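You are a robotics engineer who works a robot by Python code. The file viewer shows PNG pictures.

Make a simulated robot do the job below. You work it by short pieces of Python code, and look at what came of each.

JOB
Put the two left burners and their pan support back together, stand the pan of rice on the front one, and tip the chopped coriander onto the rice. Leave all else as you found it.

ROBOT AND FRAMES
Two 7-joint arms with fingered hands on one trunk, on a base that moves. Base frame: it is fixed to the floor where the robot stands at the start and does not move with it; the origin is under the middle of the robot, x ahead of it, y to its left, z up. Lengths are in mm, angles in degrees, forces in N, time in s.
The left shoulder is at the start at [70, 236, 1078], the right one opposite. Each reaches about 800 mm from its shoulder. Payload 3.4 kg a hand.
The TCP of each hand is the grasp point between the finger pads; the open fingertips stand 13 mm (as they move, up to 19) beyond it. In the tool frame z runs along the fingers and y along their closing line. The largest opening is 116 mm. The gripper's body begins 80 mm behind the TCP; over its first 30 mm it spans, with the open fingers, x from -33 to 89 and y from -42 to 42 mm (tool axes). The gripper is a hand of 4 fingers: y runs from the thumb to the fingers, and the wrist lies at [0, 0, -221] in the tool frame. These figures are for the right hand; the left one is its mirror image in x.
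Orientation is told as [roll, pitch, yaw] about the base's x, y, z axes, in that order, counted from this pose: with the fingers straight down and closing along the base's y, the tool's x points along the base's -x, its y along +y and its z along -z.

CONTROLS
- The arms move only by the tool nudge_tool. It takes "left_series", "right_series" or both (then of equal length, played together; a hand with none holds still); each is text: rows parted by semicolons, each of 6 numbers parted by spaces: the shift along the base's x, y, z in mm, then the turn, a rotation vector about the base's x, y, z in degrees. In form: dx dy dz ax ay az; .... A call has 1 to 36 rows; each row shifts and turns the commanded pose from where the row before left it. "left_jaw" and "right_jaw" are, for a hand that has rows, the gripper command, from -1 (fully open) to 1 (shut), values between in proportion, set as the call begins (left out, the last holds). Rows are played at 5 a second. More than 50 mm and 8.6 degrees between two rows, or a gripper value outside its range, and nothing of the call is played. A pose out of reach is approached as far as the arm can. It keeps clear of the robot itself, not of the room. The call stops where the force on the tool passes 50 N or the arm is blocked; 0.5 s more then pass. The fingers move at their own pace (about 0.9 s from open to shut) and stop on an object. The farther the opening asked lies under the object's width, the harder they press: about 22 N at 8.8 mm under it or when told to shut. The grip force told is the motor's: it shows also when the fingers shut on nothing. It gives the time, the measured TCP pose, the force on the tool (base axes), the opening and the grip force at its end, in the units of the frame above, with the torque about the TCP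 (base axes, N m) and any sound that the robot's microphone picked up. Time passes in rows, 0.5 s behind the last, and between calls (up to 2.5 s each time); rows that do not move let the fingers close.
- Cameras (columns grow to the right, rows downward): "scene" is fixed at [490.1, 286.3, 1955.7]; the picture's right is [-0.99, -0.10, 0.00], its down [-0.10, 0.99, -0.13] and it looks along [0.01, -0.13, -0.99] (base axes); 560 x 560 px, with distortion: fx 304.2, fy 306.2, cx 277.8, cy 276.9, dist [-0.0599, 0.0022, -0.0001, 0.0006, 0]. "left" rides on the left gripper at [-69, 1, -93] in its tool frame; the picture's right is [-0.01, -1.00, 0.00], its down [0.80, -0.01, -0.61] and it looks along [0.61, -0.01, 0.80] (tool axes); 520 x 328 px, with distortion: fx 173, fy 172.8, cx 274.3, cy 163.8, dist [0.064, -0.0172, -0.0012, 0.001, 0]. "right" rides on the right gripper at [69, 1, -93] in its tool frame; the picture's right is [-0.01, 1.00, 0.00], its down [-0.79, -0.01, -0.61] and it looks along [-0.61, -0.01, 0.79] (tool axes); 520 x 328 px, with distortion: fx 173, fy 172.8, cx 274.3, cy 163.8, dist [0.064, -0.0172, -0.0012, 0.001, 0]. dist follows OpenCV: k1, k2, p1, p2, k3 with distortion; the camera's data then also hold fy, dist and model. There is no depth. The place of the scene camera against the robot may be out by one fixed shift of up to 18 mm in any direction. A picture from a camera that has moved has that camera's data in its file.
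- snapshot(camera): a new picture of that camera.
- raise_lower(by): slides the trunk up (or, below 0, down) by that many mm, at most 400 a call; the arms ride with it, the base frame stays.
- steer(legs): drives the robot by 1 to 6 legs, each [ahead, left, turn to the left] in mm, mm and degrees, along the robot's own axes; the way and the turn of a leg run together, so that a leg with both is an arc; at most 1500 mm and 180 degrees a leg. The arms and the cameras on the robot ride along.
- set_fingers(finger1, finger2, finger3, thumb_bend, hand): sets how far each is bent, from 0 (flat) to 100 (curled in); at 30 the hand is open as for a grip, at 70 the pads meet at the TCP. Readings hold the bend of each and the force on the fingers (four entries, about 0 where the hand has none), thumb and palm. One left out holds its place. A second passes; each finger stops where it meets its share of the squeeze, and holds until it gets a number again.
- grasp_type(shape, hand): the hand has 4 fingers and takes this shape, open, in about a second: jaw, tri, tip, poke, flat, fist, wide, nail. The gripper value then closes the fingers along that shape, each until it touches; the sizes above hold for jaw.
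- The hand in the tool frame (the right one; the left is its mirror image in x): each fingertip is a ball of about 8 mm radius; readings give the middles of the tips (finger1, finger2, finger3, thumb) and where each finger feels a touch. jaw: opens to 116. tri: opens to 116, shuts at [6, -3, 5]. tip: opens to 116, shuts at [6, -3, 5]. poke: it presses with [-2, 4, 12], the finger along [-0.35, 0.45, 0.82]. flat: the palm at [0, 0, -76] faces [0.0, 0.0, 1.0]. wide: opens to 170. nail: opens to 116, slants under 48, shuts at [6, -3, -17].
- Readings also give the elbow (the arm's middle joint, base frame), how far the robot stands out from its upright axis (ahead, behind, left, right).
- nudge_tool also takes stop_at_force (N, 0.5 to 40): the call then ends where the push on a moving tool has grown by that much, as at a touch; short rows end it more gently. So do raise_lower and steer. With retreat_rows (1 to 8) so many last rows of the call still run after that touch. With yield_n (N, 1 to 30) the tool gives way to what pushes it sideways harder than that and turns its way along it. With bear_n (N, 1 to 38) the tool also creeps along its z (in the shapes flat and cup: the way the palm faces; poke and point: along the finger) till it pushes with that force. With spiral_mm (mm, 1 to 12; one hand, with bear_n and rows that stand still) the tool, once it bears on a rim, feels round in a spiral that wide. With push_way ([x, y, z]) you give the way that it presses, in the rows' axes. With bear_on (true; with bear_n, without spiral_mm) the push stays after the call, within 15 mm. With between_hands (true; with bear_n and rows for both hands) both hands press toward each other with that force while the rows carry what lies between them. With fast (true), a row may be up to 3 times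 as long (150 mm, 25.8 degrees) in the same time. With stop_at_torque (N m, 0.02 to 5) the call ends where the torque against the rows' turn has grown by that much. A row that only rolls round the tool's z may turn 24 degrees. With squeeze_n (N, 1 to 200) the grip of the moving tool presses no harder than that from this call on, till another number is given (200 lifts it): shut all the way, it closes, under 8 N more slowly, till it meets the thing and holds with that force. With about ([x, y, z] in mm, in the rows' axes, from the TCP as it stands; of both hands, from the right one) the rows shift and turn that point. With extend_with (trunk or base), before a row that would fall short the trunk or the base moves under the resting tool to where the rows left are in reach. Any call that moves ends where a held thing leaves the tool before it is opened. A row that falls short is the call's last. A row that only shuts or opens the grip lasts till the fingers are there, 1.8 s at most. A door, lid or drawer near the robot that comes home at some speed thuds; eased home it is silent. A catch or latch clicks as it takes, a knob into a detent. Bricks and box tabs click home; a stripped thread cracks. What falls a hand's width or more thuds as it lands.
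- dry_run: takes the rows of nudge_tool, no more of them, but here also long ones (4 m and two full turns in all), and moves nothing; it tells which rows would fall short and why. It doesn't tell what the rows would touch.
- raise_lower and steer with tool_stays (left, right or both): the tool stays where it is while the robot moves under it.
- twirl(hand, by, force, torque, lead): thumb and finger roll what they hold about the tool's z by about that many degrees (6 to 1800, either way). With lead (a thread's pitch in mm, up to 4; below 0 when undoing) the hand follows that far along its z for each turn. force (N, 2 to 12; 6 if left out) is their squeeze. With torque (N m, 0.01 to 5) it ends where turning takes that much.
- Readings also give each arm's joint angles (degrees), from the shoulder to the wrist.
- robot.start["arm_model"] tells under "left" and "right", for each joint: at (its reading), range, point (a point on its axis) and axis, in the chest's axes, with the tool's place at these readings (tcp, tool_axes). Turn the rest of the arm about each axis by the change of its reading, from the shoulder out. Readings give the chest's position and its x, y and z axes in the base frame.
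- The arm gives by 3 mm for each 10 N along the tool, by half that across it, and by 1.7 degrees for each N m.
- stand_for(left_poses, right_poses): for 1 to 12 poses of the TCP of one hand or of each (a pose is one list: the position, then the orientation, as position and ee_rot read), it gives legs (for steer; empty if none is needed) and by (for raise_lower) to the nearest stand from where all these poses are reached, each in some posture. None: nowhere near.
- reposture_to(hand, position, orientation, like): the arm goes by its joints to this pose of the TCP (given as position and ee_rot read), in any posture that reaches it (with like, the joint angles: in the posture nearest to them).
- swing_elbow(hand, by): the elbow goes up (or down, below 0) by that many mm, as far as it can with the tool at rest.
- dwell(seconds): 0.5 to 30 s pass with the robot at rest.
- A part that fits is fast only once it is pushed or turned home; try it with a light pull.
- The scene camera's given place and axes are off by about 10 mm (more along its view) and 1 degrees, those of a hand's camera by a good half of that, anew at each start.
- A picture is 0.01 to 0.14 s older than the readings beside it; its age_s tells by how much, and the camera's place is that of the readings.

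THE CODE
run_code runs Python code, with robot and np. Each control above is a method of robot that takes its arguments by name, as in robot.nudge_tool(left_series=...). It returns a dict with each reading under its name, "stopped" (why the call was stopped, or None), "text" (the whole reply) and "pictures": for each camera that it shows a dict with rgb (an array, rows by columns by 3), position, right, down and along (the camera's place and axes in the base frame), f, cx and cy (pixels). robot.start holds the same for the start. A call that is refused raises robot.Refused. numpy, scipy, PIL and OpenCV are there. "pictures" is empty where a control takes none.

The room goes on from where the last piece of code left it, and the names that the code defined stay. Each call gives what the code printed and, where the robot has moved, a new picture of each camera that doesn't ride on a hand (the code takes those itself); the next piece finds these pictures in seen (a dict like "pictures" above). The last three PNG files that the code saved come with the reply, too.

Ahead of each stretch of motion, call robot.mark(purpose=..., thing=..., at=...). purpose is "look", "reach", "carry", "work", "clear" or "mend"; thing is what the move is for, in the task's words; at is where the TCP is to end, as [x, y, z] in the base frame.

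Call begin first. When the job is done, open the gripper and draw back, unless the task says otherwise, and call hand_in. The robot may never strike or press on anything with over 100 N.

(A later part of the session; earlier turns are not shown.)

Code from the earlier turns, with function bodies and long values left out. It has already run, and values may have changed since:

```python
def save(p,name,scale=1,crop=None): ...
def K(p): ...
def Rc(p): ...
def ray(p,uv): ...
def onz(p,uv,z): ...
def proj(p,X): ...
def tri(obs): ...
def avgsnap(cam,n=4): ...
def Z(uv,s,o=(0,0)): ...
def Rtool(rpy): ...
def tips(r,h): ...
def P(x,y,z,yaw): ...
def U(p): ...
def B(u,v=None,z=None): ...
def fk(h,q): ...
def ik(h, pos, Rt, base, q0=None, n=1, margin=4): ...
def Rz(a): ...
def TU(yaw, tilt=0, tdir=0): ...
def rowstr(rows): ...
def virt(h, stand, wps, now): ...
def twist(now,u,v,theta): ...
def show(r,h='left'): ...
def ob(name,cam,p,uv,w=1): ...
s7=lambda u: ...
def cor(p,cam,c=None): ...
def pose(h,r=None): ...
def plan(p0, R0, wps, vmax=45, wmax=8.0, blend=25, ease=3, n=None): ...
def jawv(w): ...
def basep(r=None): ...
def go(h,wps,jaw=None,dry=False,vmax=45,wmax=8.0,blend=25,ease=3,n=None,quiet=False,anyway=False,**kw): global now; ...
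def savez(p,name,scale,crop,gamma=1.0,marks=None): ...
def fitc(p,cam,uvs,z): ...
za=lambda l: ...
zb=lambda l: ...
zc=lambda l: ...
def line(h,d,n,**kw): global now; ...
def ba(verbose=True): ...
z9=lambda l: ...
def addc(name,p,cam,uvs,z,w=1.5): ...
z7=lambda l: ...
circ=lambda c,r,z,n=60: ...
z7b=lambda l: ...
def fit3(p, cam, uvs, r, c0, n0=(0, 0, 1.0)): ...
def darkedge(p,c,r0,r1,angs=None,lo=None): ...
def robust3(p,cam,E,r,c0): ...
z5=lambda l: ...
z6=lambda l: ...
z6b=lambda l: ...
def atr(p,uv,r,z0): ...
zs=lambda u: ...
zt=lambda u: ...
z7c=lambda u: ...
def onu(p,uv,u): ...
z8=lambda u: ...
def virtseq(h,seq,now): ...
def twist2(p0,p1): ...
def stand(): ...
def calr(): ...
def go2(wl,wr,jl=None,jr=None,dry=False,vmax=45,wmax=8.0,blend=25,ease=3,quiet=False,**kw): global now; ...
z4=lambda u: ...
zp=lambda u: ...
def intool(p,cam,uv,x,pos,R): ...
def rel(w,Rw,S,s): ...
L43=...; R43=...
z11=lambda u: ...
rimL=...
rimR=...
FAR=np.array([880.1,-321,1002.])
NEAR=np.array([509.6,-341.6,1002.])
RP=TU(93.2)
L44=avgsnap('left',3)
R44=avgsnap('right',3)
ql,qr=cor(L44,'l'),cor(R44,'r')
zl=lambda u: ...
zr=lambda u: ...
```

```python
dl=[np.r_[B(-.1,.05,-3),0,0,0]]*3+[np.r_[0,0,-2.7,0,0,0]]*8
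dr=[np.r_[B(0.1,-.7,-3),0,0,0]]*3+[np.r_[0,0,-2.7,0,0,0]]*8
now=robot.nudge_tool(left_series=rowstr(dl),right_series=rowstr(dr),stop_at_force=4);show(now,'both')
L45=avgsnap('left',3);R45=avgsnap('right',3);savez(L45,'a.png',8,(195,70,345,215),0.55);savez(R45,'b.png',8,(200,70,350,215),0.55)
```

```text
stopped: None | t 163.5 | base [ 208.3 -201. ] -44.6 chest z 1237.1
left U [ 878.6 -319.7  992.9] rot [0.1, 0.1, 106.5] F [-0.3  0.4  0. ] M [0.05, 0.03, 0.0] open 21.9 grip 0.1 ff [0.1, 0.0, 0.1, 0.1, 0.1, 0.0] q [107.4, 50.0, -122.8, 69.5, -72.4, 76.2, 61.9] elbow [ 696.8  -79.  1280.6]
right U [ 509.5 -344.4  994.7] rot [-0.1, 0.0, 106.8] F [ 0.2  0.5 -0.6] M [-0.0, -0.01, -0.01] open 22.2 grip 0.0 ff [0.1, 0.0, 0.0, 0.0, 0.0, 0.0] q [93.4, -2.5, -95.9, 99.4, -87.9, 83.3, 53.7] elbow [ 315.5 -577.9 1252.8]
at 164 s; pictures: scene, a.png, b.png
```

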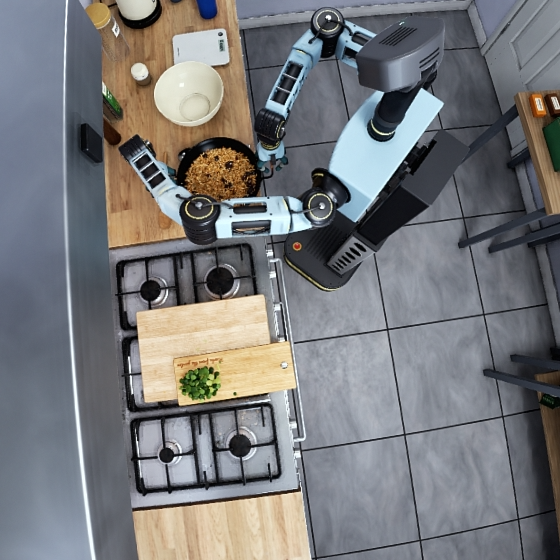

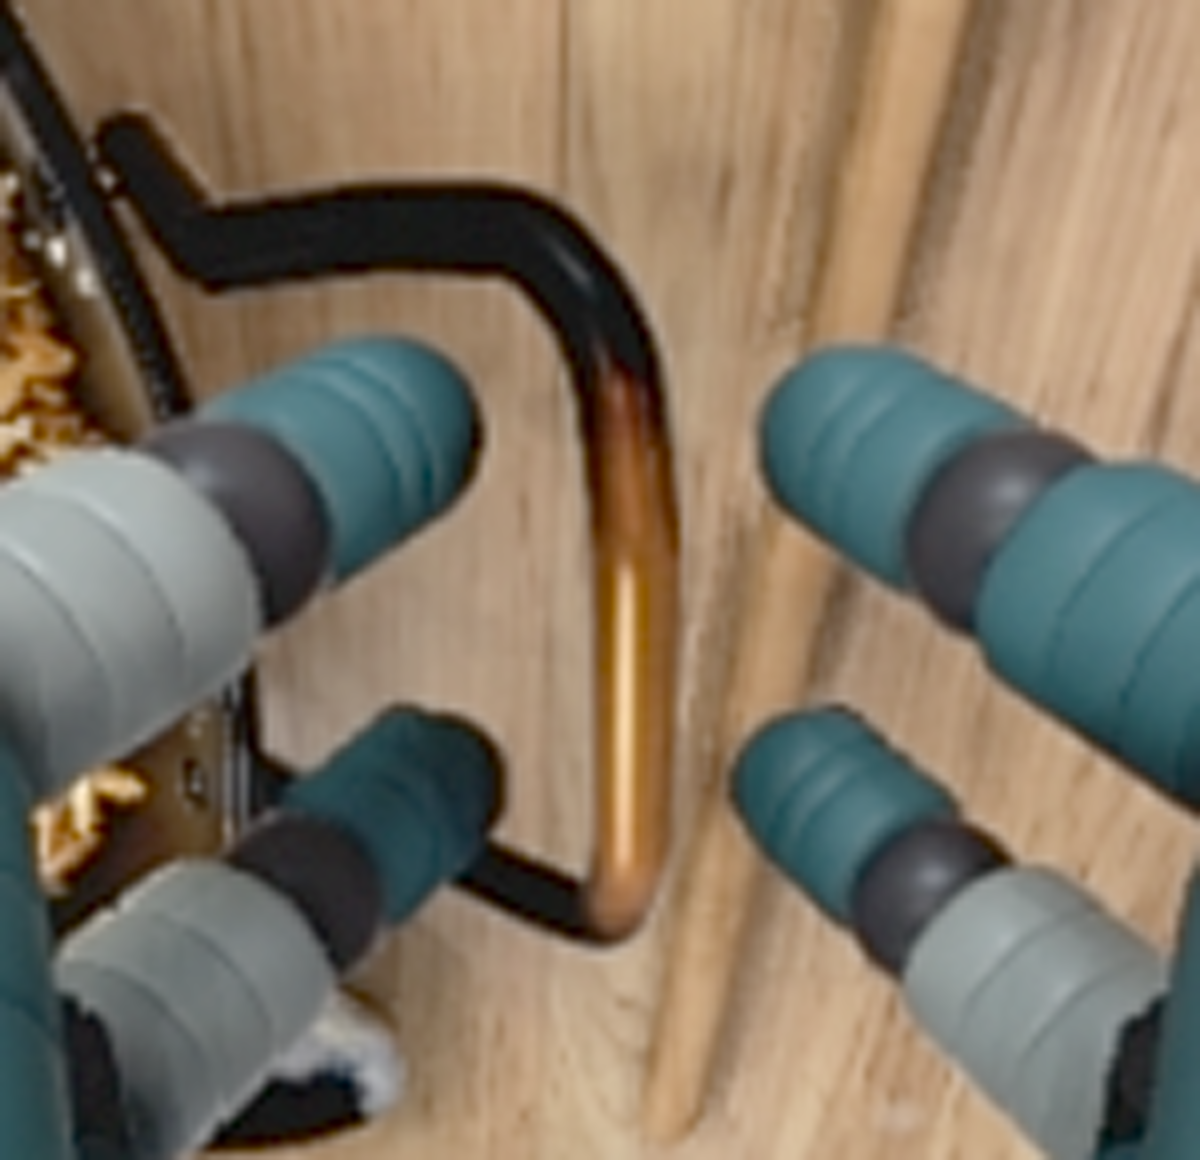

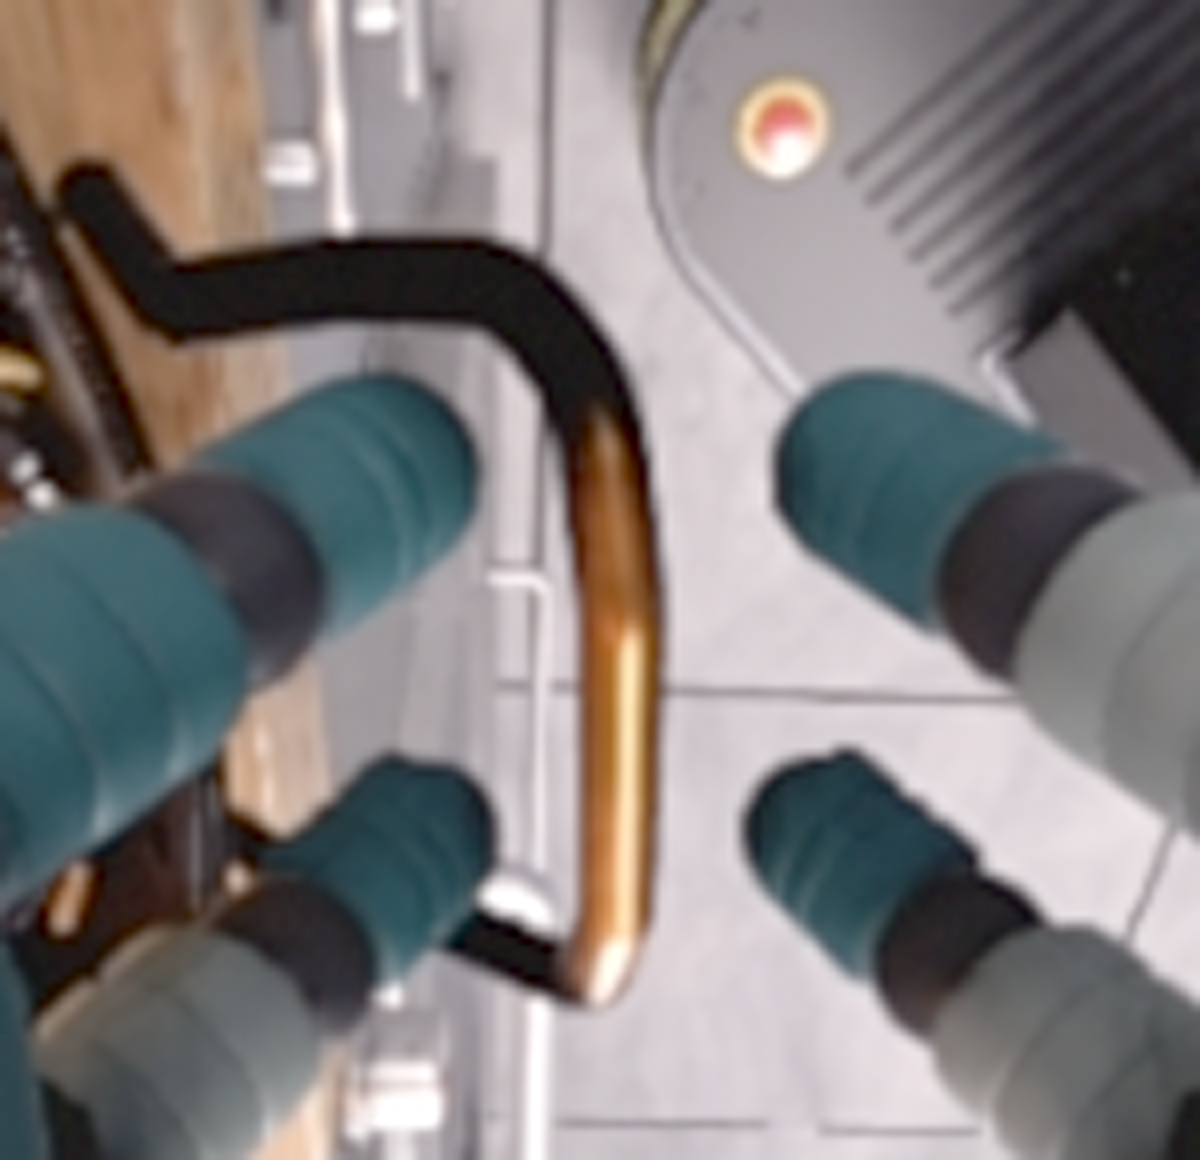

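```python
z0=[np.zeros(6)]*3
now=robot.nudge_tool(left_series=rowstr([np.r_[B(1,0,0),0,0,0]]+z0),right_series=rowstr([np.r_[B(.6,0,-.8),0,0,0]]+z0),left_jaw=1,right_jaw=1,squeeze_n=200);show(now,'both');print(now['left_fingertips'],now['right_fingertips'])
L46=avgsnap('left',2);R46=avgsnap('right',2);savez(L46,'a.png',6,(175,60,365,225),0.55);savez(R46,'b.png',6,(180,60,370,225),0.55)
```

```text
stopped: None | t 164.9 | base [ 208.3 -201. ] -44.6 chest z 1237.1
left U [ 881.  -319.1  990.8] rot [0.2, 0.0, 106.6] F [-1.6 -0.3 -4.5] M [0.0, 0.0, 0.11] open 0.0 grip 21.4 ff [8.8, 8.0, 8.2, 0.0, 6.5, 0.0] q [107.0, 49.8, -122.8, 69.0, -72.3, 76.1, 61.6] elbow [ 697.7  -79.2 1280.8]
right U [ 509.8 -344.5  991.5] rot [0.0, 0.0, 106.8] F [ 0.7  0.2 -3.4] M [0.03, -0.02, 0.03] open 2.3 grip 16.8 ff [7.5, 7.8, 8.1, 0.0, 8.8, 0.1] q [93.2, -2.6, -96.3, 99.4, -88.1, 83.1, 53.8] elbow [ 319.  -581.6 1245.9]
  > left_mean force: [-0.38, -0.24, -0.21]
  > left_touch: [[-21.6, 4.5, -3.8], [19.7, 4.1, -6.4], [19.3, -1.8, -5.9], [-19.4, -1.4, -5.1]]
  > right_mean force: [0.59, 0.31, -0.33]
  > right_touch: [[19.4, 0.9, -0.8], [-18.8, 1.9, -4.3], [-20.3, -3.5, -4.5], [20.8, -4.4, 0.7]]
[[-19.3, 5.8, 2.5], [18.8, 3.3, 2.9], [19.0, -2.6, 3.1], [-17.9, -3.4, 1.7]] [[19.3, 5.3, 3.0], [-19.0, 4.1, 3.2], [-18.9, -3.8, 3.2], [19.6, -8.0, 3.9]]
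at 165 s; pictures: scene, a.png, b.png
```

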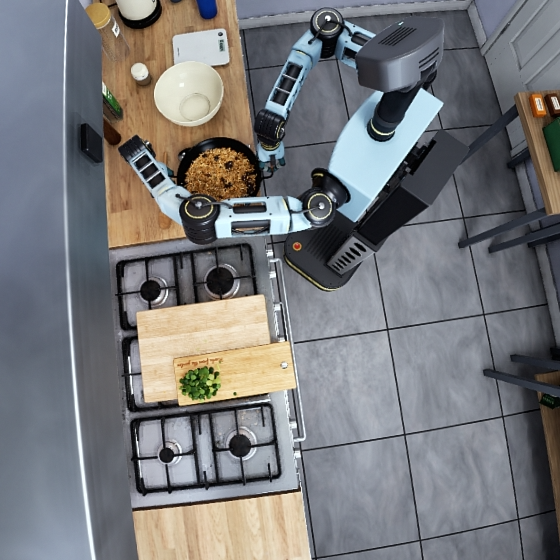

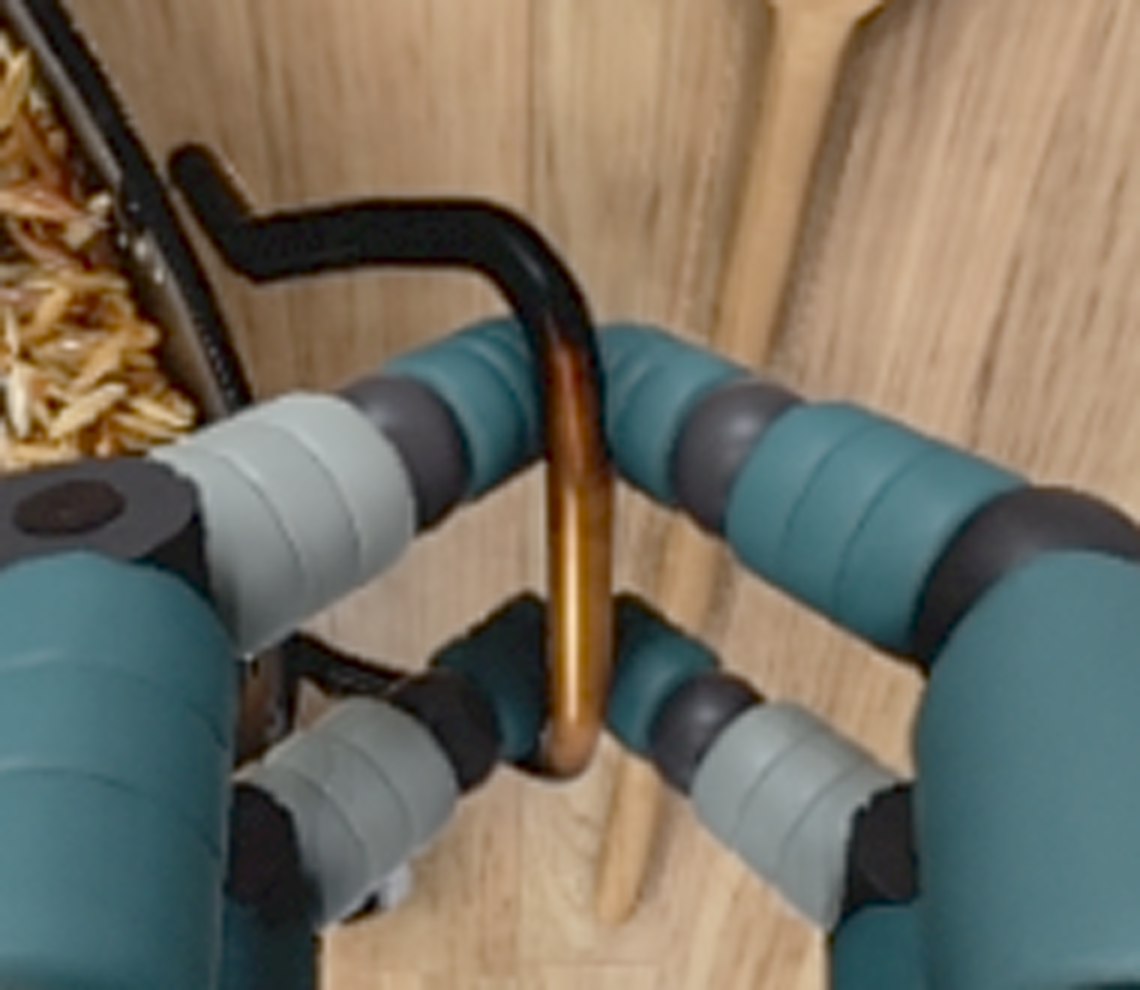

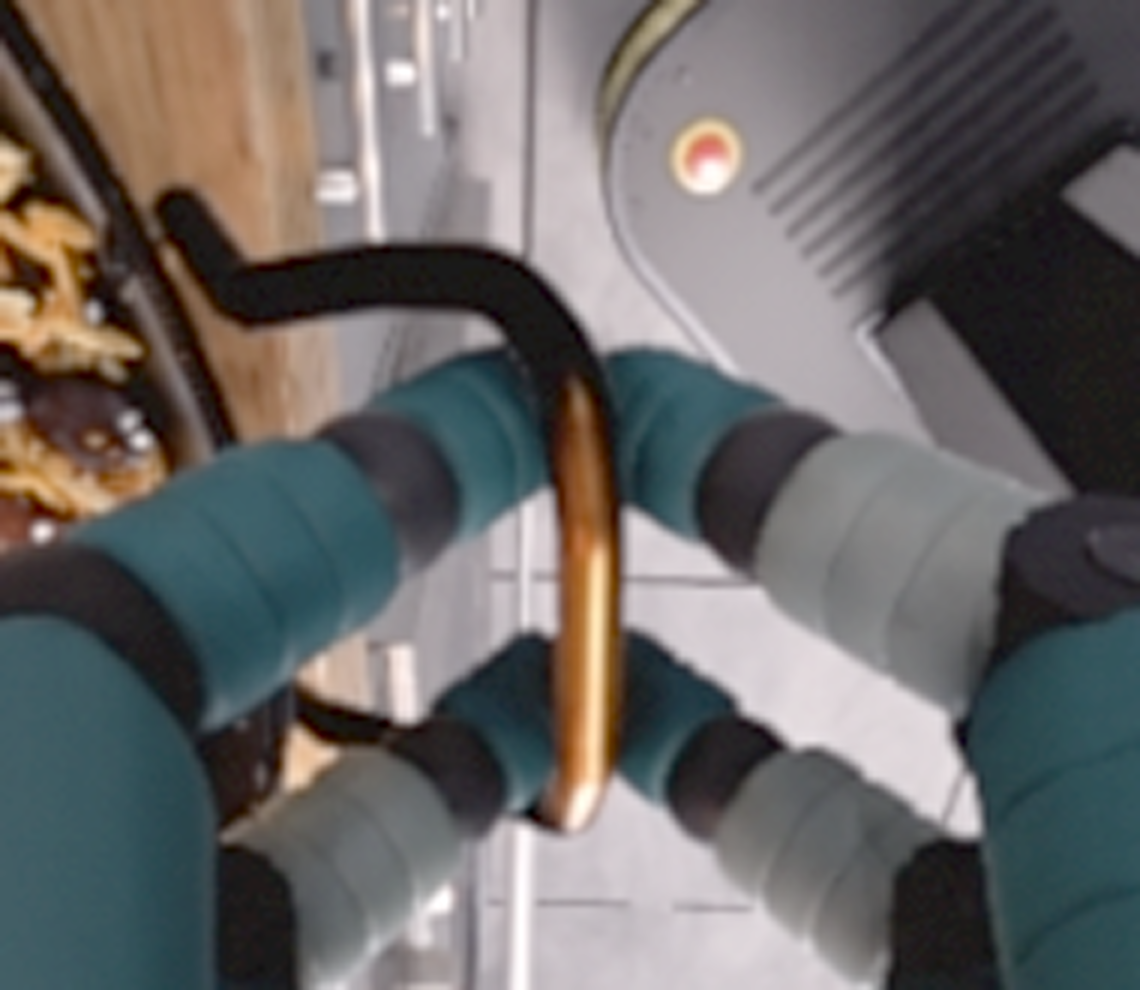

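```python
robot.mark(purpose='carry',thing='pan of rice',at=B(919,585,1018).tolist())
d=[np.r_[0,0,z,0,0,0] for z in (1.5,3,4,4,3,1.5,0,0)]
now=robot.nudge_tool(left_series=rowstr(d),right_series=rowstr(d));show(now,'both');print(now['left_fingertips'],now['right_fingertips'])
L47=avgsnap('left',2);R47=avgsnap('right',2);savez(L47,'a.png',3,(0,0,520,328),0.7);savez(R47,'b.png',3,(0,0,520,328),0.7)
```

```text
stopped: None | t 166.7 | base [ 208.3 -201. ] -44.6 chest z 1237.5
left U [ 882.1 -319.8 1006.6] rot [0.2, 0.2, 106.5] F [ 2.4  1.  -8.3] M [-0.05, 0.01, -0.02] open 0.0 grip 22.2 ff [0.1, 0.0, 0.0, 0.0, 0.1, 0.0] q [108.9, 50.3, -122.2, 69.5, -72.3, 78.0, 61.6] elbow [ 698.4  -77.  1285. ]
right U [ 509.5 -343.9 1011.6] rot [0.0, -0.2, 107.0] F [-1.4  0.  -8.9] M [0.11, -0.01, 0.04] open 1.5 grip 21.8 ff [0.1, 0.0, 0.0, 0.1, 0.1, 0.0] q [94.8, -2.2, -93.9, 99.8, -86.2, 84.8, 53.7] elbow [ 312.3 -583.2 1256.1]
  > left_mean force: [1.89, 0.81, -9.41]
  > right_mean force: [-1.89, -0.35, -9.08]
[[-18.7, 3.5, 2.8], [18.9, 2.1, 2.2], [18.9, -0.5, 3.4], [-17.1, -1.0, 2.0]] [[19.0, -0.2, 1.1], [-18.7, 1.6, 0.7], [-19.0, -5.1, 4.1], [18.2, -4.7, 2.2]]
at 167 s; pictures: scene, a.png, b.png
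```

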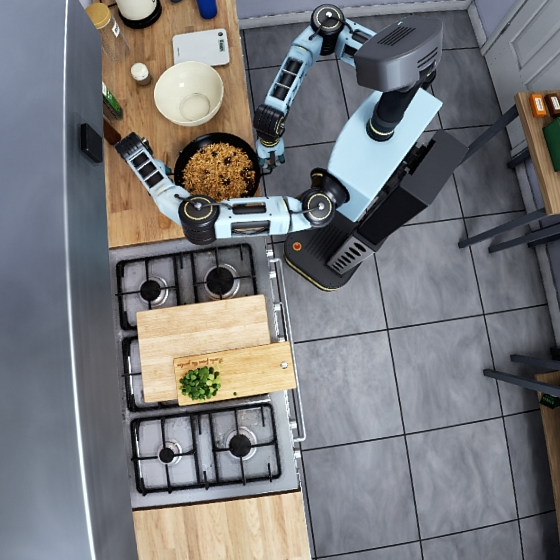

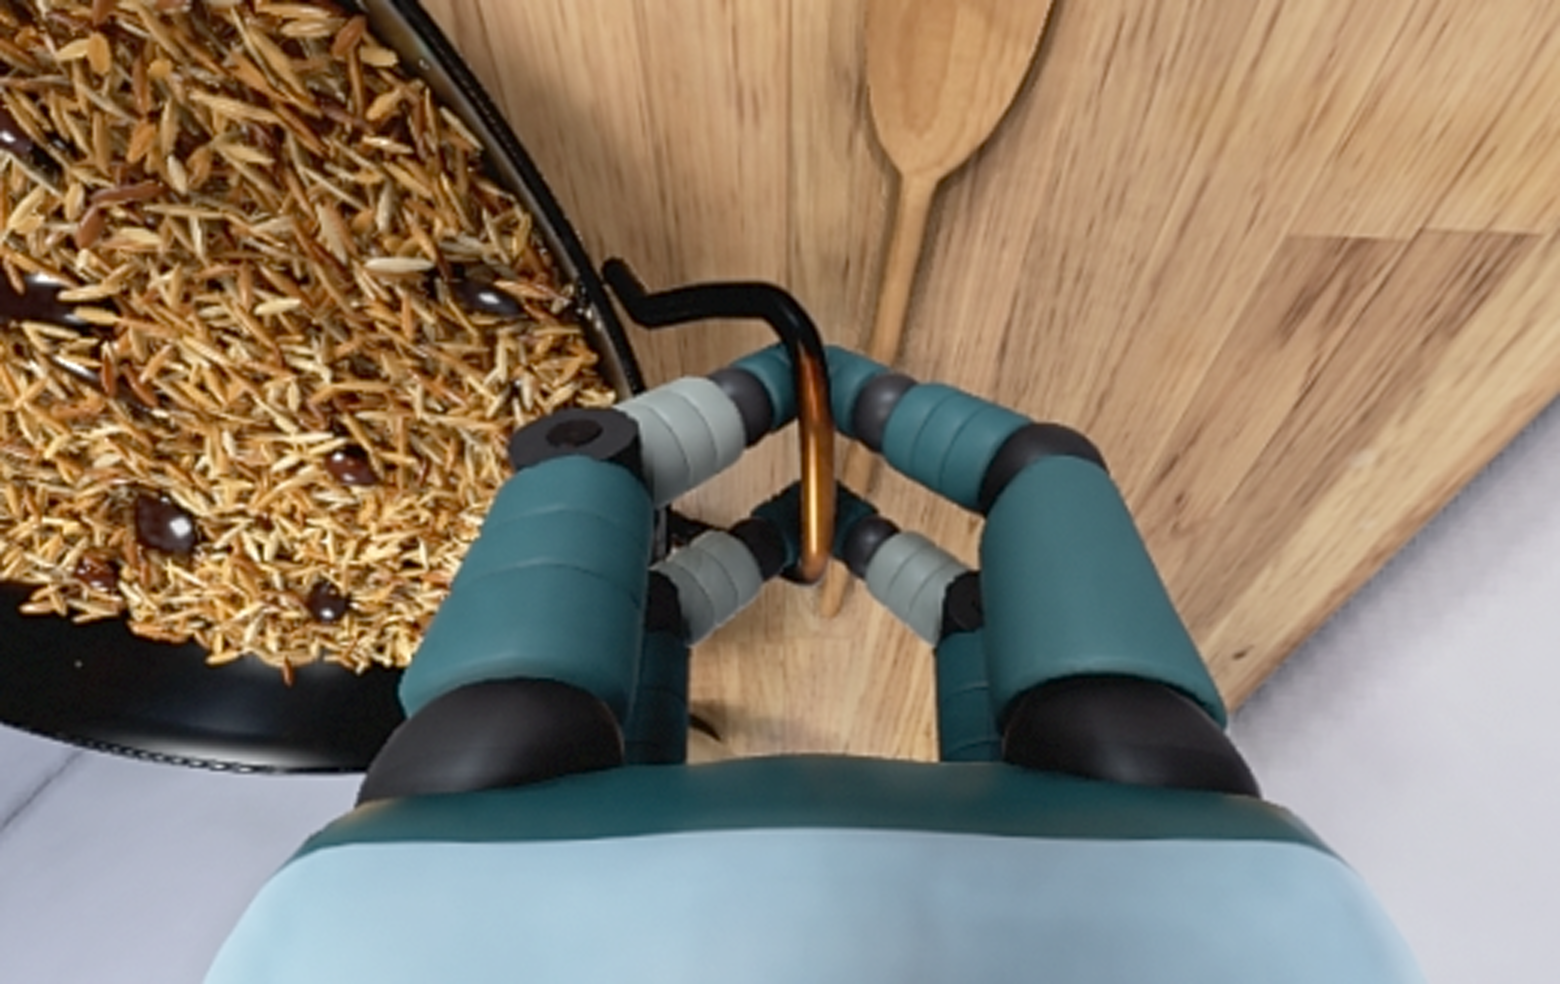

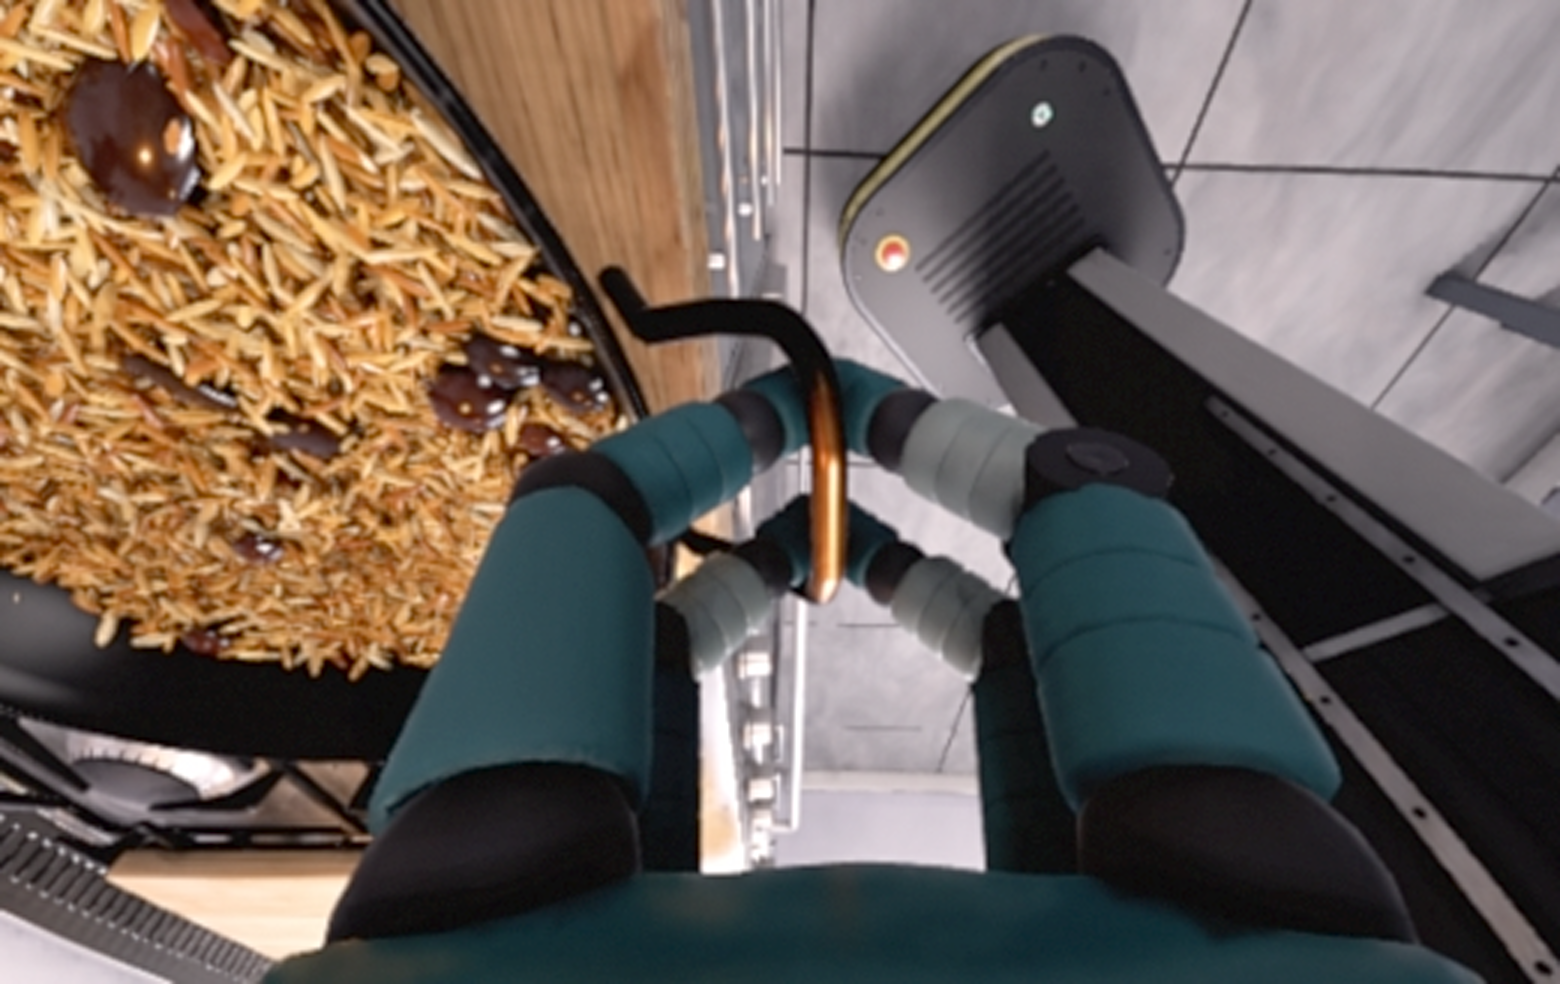

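```python
w=np.sin(np.linspace(0,np.pi,13)[1:-1]);w/=w.sum();wu=np.r_[0,0,0,w[3:]*np.linspace(.4,1,8)];wu/=wu.sum()
dl=[np.r_[B(42*a,0,103*b),0,0,0] for a,b in zip(wu,w)];dr=[np.r_[B(43*a,0,100*b),0,0,0] for a,b in zip(wu,w)]
t=robot.dry_run(left_series=rowstr(dl),right_series=rowstr(dr))['text'];print(t[:200])
if 'short' not in t:
    now=robot.nudge_tool(left_series=rowstr(dl),right_series=rowstr(dr));show(now,'both')
    mid=(pose('left')[0]+pose('right')[0])/2;s=stand();print(mid,s)
    if not now['stopped'] and mid[2]>1100:
        now=robot.steer(legs=[twist2(s,(s[0]+734.5-mid[0],s[1]+575-mid[1],s[2]))]);show(now,'both');print(stand(),(pose('left')[0]+pose('right')[0])/2)
L48=avgsnap('left',2);R48=avgsnap('right',2);sc8=avgsnap('scene',3);savez(L48,'a.png',2.5,(0,0,520,328),0.7);savez(R48,'b.png',2.5,(0,0,520,328),0.7)
```

```text
every row is in reach
left fingertips at the last pose, as now bent (base frame): [[962.0, -79.0, 1110.0], [975.0, -115.0, 1112.0], [977.0, -114.0, 1111.0], [967.0, -78.0, 1111.0]]
right fingertips at
stopped: None | t 169.4 | base [ 208.3 -201. ] -44.6 chest z 1237.5
left U [ 924.5 -322.1 1112.6] rot [0.3, 0.2, 106.4] F [  5.1   0.9 -10.2] M [-0.14, 0.02, -0.09] open 0.0 grip 22.0 ff [0.0, 0.0, 0.0, 0.0, 0.0, 0.0] q [112.8, 41.1, -117.4, 46.5, -69.3, 93.0, 49.4] elbow [ 691.4 -116.3 1311.3]
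right U [ 553.4 -344.  1110.9] rot [0.0, -0.3, 107.0] F [-3.2  0.  -9.7] M [0.16, -0.03, 0.04] open 1.5 grip 22.0 ff [0.0, 0.0, 0.0, 0.0, 0.1, 0.0] q [103.0, -8.5, -84.0, 83.9, -77.7, 94.9, 45.6] elbow [ 327. -553. 1299.]
[ 739.  -333.1 1111.8] (np.float64(217.11890723813286), np.float64(-203.81687888818), np.float64(-44.63866592824648))
stopped: None | t 174.4 | base [204.4 723.4] -44.7 chest z 1237.5
left U [ 913.3  601.9 1112.9] rot [0.2, 0.2, 106.1] F [ 3.  -0.7 -8.7] M [-0.14, 0.02, -0.09] open 0.0 grip 22.4 ff [0.1, 0.0, 0.1, 0.0, 0.0, 0.0] q [112.7, 40.7, -117.4, 46.0, -69.3, 93.0, 49.2] elbow [ 678.7  804.3 1312.8]
right U [ 544.8  579.3 1111.3] rot [0.0, -0.3, 106.7] F [-3.  -0.5 -8.6] M [0.12, -0.02, 0.0] open 1.5 grip 22.0 ff [0.0, 0.0, 0.0, 0.0, 0.0, 0.0] q [103.0, -8.4, -84.0, 83.9, -77.7, 94.9, 45.5] elbow [ 314.   373.8 1299.1]
(np.float64(208.27289940687024), np.float64(720.5896053737215), np.float64(-44.81847899580825)) [ 729.1  590.6 1112.1]
at 174 s; pictures: scene, a.png, b.png
```

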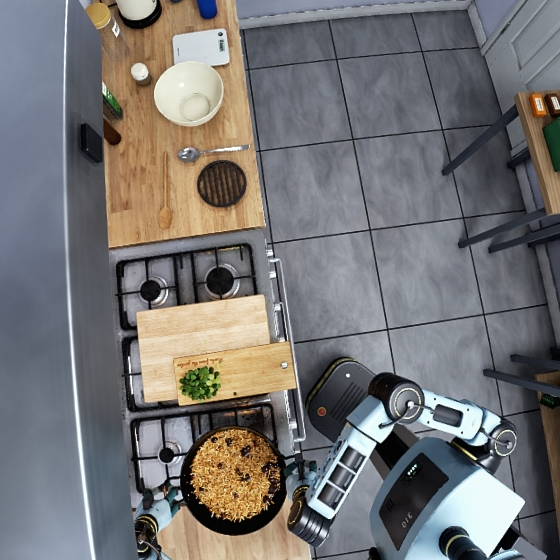

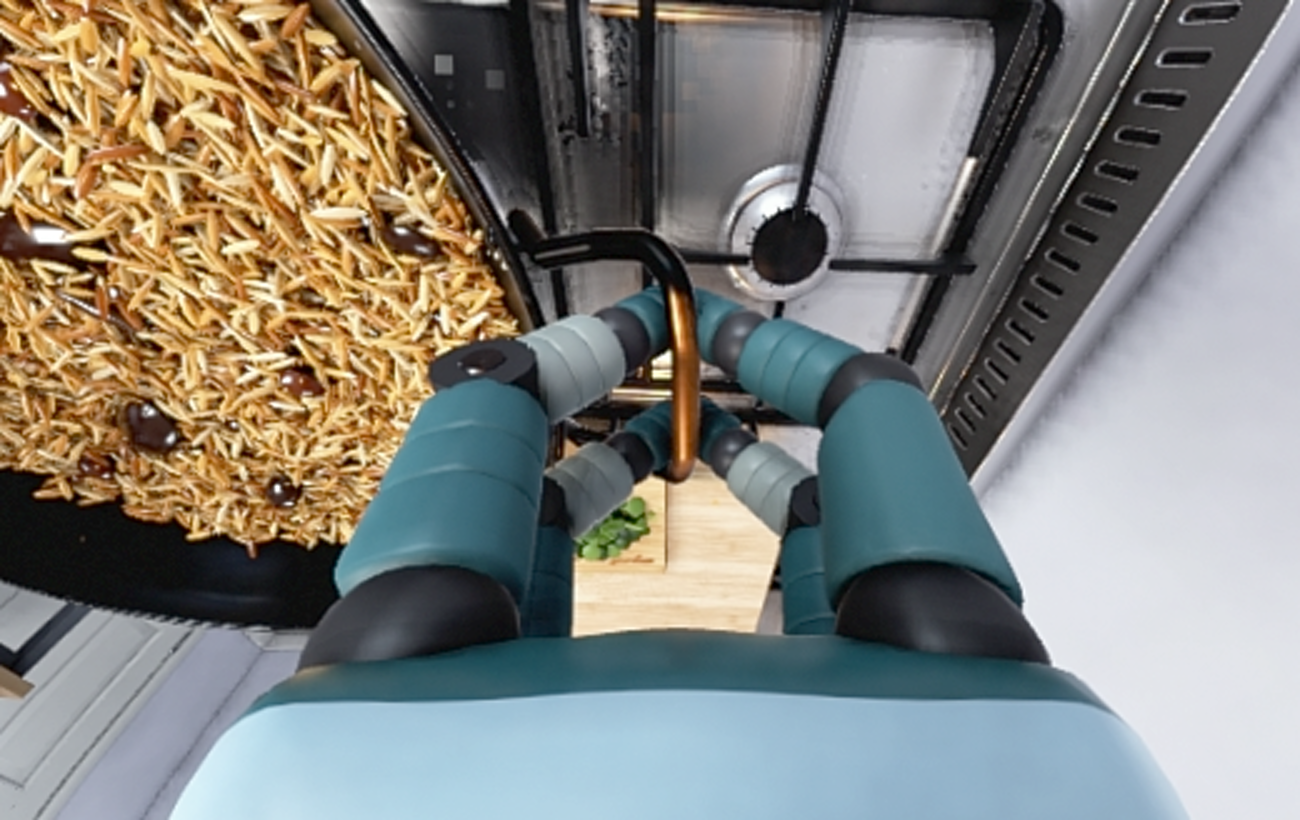

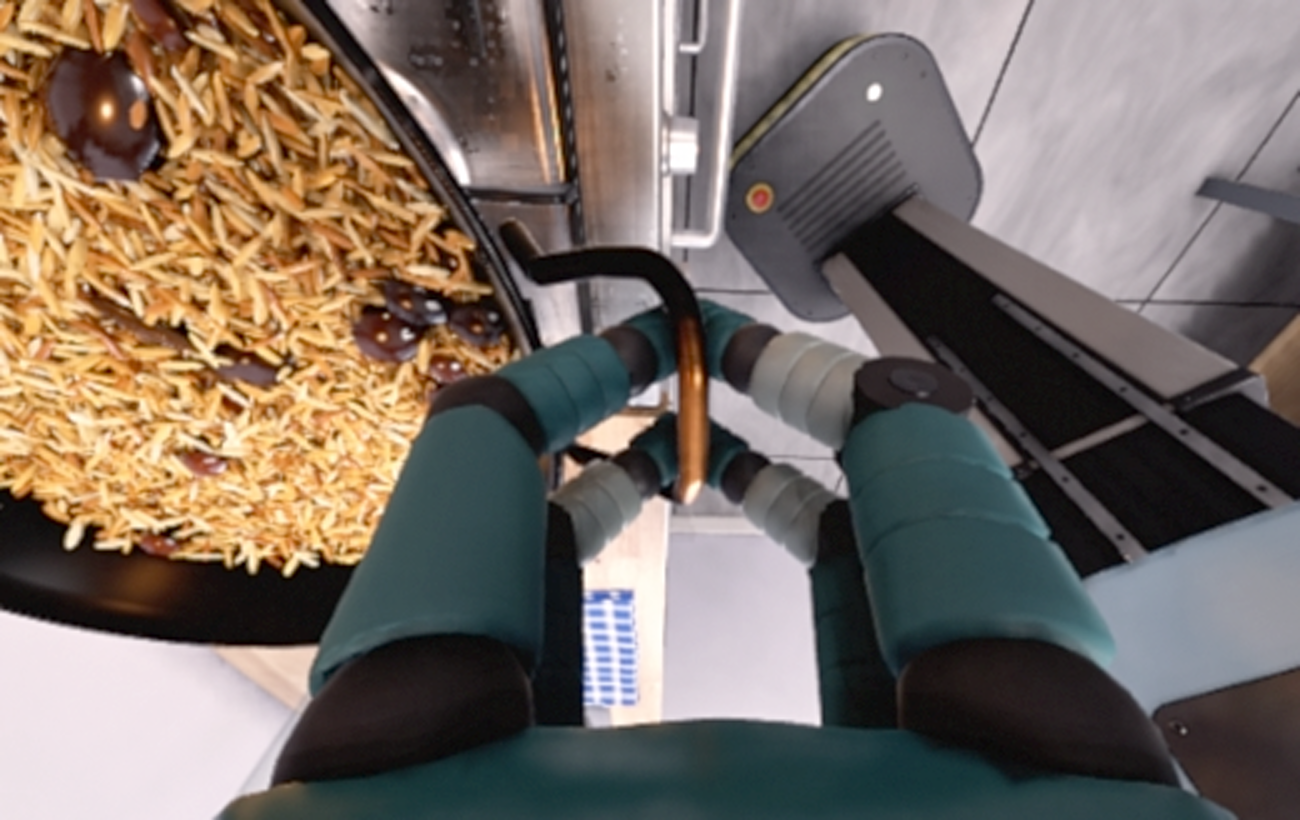

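```python
w=np.sin(np.linspace(0,np.pi,11)[1:-1]);w/=w.sum();wu=np.r_[w[:6]*np.linspace(1,.4,6),0,0,0];wu/=wu.sum()
dl=[np.r_[B(4.8*a,-15.2*a,-86*b),0,0,0] for a,b in zip(wu,w)];dr=[np.r_[B(5.6*a,-15.2*a,-85*b),0,0,0] for a,b in zip(wu,w)]
t=robot.dry_run(left_series=rowstr(dl+[np.r_[0,0,-25,0,0,0]]),right_series=rowstr(dr+[np.r_[0,0,-25,0,0,0]]))['text'];print(t[:100])
if 'short' not in t:
    now=robot.nudge_tool(left_series=rowstr(dl),right_series=rowstr(dr));show(now,'both');mid=(pose('left')[0]+pose('right')[0])/2;print(mid)
    e=np.clip(np.array([734.3,575.3])-mid[:2],-4,4)*.7
    d=[np.r_[B(e[0]/2,e[1]/2,-2),0,0,0]]*2+[np.r_[0,0,-1.8,0,0,0]]*14
    now=robot.nudge_tool(left_series=rowstr(d),right_series=rowstr(d),stop_at_force=7);show(now,'both')
```

```text
every row is in reach
left fingertips at the last pose, as now bent (base frame): [[746.0, 804.0, 10
stopped: None | t 176.6 | base [204.4 723.4] -44.7 chest z 1236.8
left U [ 919.6  587.8 1028.4] rot [0.4, 0.3, 106.1] F [ 2.   0.6 -9.9] M [-0.09, 0.03, -0.04] open 0.0 grip 22.4 ff [0.0, 0.0, 0.1, 0.0, 0.0, 0.0] q [102.5, 39.2, -116.7, 44.0, -69.3, 84.0, 48.8] elbow [ 684.2  792.5 1276. ]
right U [ 550.1  567.  1025.7] rot [0.0, -0.3, 106.6] F [-1.6 -0.3 -9.8] M [0.12, 0.01, 0.04] open 1.5 grip 22.0 ff [0.0, 0.1, 0.1, 0.1, 0.0, 0.0] q [95.5, -6.8, -92.6, 86.0, -84.5, 86.8, 44.5] elbow [ 315.1  363.  1261.5]
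[ 734.8  577.4 1027.1]
stopped: None | t 180.2 | base [204.4 723.4] -44.7 chest z 1236.8
left U [920.  585.7 998.3] rot [0.3, 0.3, 106.0] F [ 2.7  0.8 -8.4] M [-0.06, 0.04, -0.08] open 0.0 grip 22.2 ff [0.0, 0.0, 0.0, 0.0, 0.0, 0.1] q [99.2, 38.9, -116.6, 43.7, -69.4, 80.8, 48.9] elbow [ 687.1  789.  1260.7]
right U [550.1 565.5 997.1] rot [0.0, -0.3, 106.6] F [-2.9  0.1 -9. ] M [0.15, 0.01, 0.02] open 1.5 grip 22.2 ff [0.0, 0.0, 0.0, 0.0, 0.0, 0.1] q [93.0, -6.7, -95.4, 86.1, -86.8, 84.0, 44.5] elbow [ 317.6  363.4 1248.6]
at 180 s; pictures: scene
```

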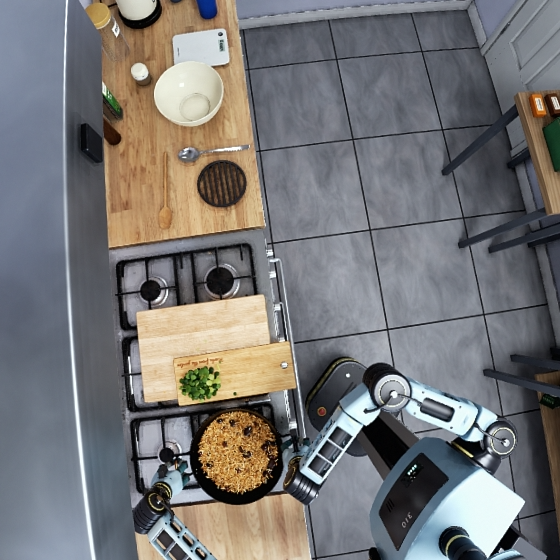

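```python
show(now,'both')
p=avgsnap('scene',2)
savez(p,'s.png',2)
import inspect
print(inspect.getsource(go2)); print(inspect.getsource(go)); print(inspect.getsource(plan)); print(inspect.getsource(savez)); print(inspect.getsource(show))
```

```text
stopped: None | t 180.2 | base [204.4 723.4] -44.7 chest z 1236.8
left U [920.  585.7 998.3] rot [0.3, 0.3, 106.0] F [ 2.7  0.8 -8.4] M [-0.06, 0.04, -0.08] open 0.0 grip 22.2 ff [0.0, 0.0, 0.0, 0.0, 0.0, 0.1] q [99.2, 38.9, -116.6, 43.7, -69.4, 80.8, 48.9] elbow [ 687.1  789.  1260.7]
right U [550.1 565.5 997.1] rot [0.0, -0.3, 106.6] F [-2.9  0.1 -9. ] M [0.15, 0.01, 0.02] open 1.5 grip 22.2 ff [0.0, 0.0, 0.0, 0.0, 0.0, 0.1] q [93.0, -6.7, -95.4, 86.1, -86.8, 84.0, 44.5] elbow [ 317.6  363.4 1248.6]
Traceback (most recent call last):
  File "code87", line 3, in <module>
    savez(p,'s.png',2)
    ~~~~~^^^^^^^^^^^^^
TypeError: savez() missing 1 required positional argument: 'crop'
at 180 s; pictures: none, as the robot has not moved
```

```python
import inspect
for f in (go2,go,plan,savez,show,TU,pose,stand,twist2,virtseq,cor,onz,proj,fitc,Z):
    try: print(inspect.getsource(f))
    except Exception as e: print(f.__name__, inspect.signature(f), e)
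savez(p,'s.png',2,None)
```

```text
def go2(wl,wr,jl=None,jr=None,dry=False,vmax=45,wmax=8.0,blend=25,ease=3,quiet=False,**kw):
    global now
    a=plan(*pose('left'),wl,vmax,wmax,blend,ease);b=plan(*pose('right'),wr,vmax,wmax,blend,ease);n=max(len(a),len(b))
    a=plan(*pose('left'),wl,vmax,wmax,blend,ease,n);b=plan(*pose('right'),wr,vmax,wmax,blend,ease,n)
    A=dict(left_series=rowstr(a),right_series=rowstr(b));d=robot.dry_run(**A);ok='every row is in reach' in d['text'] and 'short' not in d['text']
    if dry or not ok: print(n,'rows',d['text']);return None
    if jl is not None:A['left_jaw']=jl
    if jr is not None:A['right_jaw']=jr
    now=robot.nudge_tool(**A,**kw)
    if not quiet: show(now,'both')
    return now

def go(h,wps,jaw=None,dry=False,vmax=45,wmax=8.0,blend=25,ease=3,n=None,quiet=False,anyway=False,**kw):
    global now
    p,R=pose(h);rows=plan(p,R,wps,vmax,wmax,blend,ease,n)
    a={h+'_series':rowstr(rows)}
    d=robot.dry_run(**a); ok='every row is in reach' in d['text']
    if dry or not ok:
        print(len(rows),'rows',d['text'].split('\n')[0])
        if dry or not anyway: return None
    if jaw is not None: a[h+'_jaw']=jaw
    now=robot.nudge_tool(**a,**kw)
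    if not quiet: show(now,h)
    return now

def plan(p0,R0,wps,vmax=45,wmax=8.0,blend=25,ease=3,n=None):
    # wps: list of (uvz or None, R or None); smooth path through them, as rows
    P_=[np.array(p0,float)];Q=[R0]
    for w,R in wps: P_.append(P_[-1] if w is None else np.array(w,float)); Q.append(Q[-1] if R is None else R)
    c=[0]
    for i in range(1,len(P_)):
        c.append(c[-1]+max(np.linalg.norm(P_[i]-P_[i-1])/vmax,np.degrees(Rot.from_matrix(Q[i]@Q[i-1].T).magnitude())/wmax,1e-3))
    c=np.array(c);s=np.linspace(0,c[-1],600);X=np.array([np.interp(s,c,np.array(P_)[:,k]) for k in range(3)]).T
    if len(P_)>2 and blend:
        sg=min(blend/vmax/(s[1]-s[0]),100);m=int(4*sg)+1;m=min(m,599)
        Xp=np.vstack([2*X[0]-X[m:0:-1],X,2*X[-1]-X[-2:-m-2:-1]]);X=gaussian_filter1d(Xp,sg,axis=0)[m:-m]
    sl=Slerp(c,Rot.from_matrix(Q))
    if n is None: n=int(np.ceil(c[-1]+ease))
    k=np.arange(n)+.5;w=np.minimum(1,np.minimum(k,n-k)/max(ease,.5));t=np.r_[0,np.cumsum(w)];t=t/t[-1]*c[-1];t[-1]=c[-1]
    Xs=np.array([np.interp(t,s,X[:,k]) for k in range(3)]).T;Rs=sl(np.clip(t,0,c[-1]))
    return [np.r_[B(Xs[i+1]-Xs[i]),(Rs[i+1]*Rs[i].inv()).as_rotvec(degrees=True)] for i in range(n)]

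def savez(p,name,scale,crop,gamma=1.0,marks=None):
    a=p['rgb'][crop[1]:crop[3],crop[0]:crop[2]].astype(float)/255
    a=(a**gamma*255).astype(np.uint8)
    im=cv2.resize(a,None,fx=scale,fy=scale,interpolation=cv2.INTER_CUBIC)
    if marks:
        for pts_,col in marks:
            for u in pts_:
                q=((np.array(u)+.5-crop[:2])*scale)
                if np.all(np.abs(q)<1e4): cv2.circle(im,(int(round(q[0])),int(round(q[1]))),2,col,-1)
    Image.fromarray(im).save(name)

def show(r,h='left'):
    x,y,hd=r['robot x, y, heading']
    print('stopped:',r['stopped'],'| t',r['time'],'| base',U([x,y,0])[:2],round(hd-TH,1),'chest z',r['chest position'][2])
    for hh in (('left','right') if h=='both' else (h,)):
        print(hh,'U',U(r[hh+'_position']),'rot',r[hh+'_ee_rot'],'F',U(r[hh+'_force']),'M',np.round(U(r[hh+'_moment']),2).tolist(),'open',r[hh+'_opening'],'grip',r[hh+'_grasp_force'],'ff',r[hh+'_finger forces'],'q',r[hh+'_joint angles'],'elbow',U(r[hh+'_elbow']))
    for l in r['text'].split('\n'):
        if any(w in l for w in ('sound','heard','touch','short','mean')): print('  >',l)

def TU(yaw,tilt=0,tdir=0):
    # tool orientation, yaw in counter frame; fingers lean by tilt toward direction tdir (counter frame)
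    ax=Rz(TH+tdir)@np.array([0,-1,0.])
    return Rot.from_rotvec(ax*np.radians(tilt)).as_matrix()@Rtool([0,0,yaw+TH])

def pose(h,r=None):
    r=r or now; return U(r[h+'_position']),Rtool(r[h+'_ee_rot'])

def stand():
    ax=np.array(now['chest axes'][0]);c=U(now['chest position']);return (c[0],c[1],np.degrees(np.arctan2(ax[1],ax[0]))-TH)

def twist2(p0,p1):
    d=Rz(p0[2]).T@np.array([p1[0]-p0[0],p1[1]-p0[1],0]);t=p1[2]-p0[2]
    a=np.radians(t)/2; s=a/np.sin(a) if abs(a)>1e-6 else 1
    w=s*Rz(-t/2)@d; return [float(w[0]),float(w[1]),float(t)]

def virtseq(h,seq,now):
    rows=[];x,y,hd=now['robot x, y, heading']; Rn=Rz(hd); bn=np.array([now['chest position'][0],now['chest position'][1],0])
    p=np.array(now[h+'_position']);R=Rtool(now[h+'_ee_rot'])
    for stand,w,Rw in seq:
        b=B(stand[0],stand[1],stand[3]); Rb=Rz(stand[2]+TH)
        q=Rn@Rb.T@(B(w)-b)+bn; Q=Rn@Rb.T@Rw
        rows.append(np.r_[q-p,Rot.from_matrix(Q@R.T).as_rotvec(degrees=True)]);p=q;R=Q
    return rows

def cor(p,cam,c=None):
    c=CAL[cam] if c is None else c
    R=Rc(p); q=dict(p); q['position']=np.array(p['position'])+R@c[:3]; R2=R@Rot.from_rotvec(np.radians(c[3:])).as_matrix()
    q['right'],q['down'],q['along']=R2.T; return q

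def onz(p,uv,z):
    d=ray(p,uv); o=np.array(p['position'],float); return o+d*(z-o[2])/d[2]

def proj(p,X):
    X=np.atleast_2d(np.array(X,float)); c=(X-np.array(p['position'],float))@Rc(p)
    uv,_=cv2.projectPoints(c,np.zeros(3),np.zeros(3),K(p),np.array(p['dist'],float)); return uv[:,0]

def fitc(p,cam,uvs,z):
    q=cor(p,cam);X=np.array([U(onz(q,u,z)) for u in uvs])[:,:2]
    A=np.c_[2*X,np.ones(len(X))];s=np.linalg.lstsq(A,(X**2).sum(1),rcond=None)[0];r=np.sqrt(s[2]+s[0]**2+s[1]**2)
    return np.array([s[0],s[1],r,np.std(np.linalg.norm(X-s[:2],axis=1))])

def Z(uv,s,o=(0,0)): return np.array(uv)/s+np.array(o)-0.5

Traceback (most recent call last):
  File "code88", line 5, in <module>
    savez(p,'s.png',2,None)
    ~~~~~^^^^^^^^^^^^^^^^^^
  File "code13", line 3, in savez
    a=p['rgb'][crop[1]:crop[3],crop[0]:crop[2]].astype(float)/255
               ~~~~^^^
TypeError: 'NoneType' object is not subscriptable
at 180 s; pictures: none, as the robot has not moved
```

```python
robot.mark(purpose='carry',thing='pan of rice',at=B(550,565.5,990).tolist())
rows=[[0,0,-2.0,0,0,0]]*9
now=robot.nudge_tool(left_series=rowstr(rows),right_series=rowstr(rows),stop_at_force=6)
show(now,'both')
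p=avgsnap('scene',2); savez(p,'s.png',2,(0,0,560,560))
```

```text
stopped: stopped in row 4 (left hand): the force on the tool changed by as much as was asked; the commanded pose now lies on the row's line, as far along as the tool got | t 181.4 | base [204.4 723.4] -44.7 chest z 1237.3
left U [918.9 584.8 997.4] rot [0.5, 0.3, 106.1] F [ 0.8  0.3 -8.3] M [-0.1, 0.01, -0.08] open 0.0 grip 22.0 ff [0.0, 0.0, 0.0, 0.1, 0.0, 0.0] q [98.8, 38.5, -116.5, 43.1, -69.4, 80.9, 48.7] elbow [ 689.3  786.9 1259.2]
right U [549.2 565.3 994.9] rot [-0.1, -0.2, 106.6] F [-2.3  0.  -7.1] M [0.11, -0.03, 0.02] open 1.7 grip 22.5 ff [0.1, 0.1, 0.0, 0.0, 0.0, 0.0] q [92.9, -6.7, -95.6, 86.1, -86.9, 84.0, 44.6] elbow [ 317.2  362.7 1249.9]
at 181 s; pictures: scene, s.png
```

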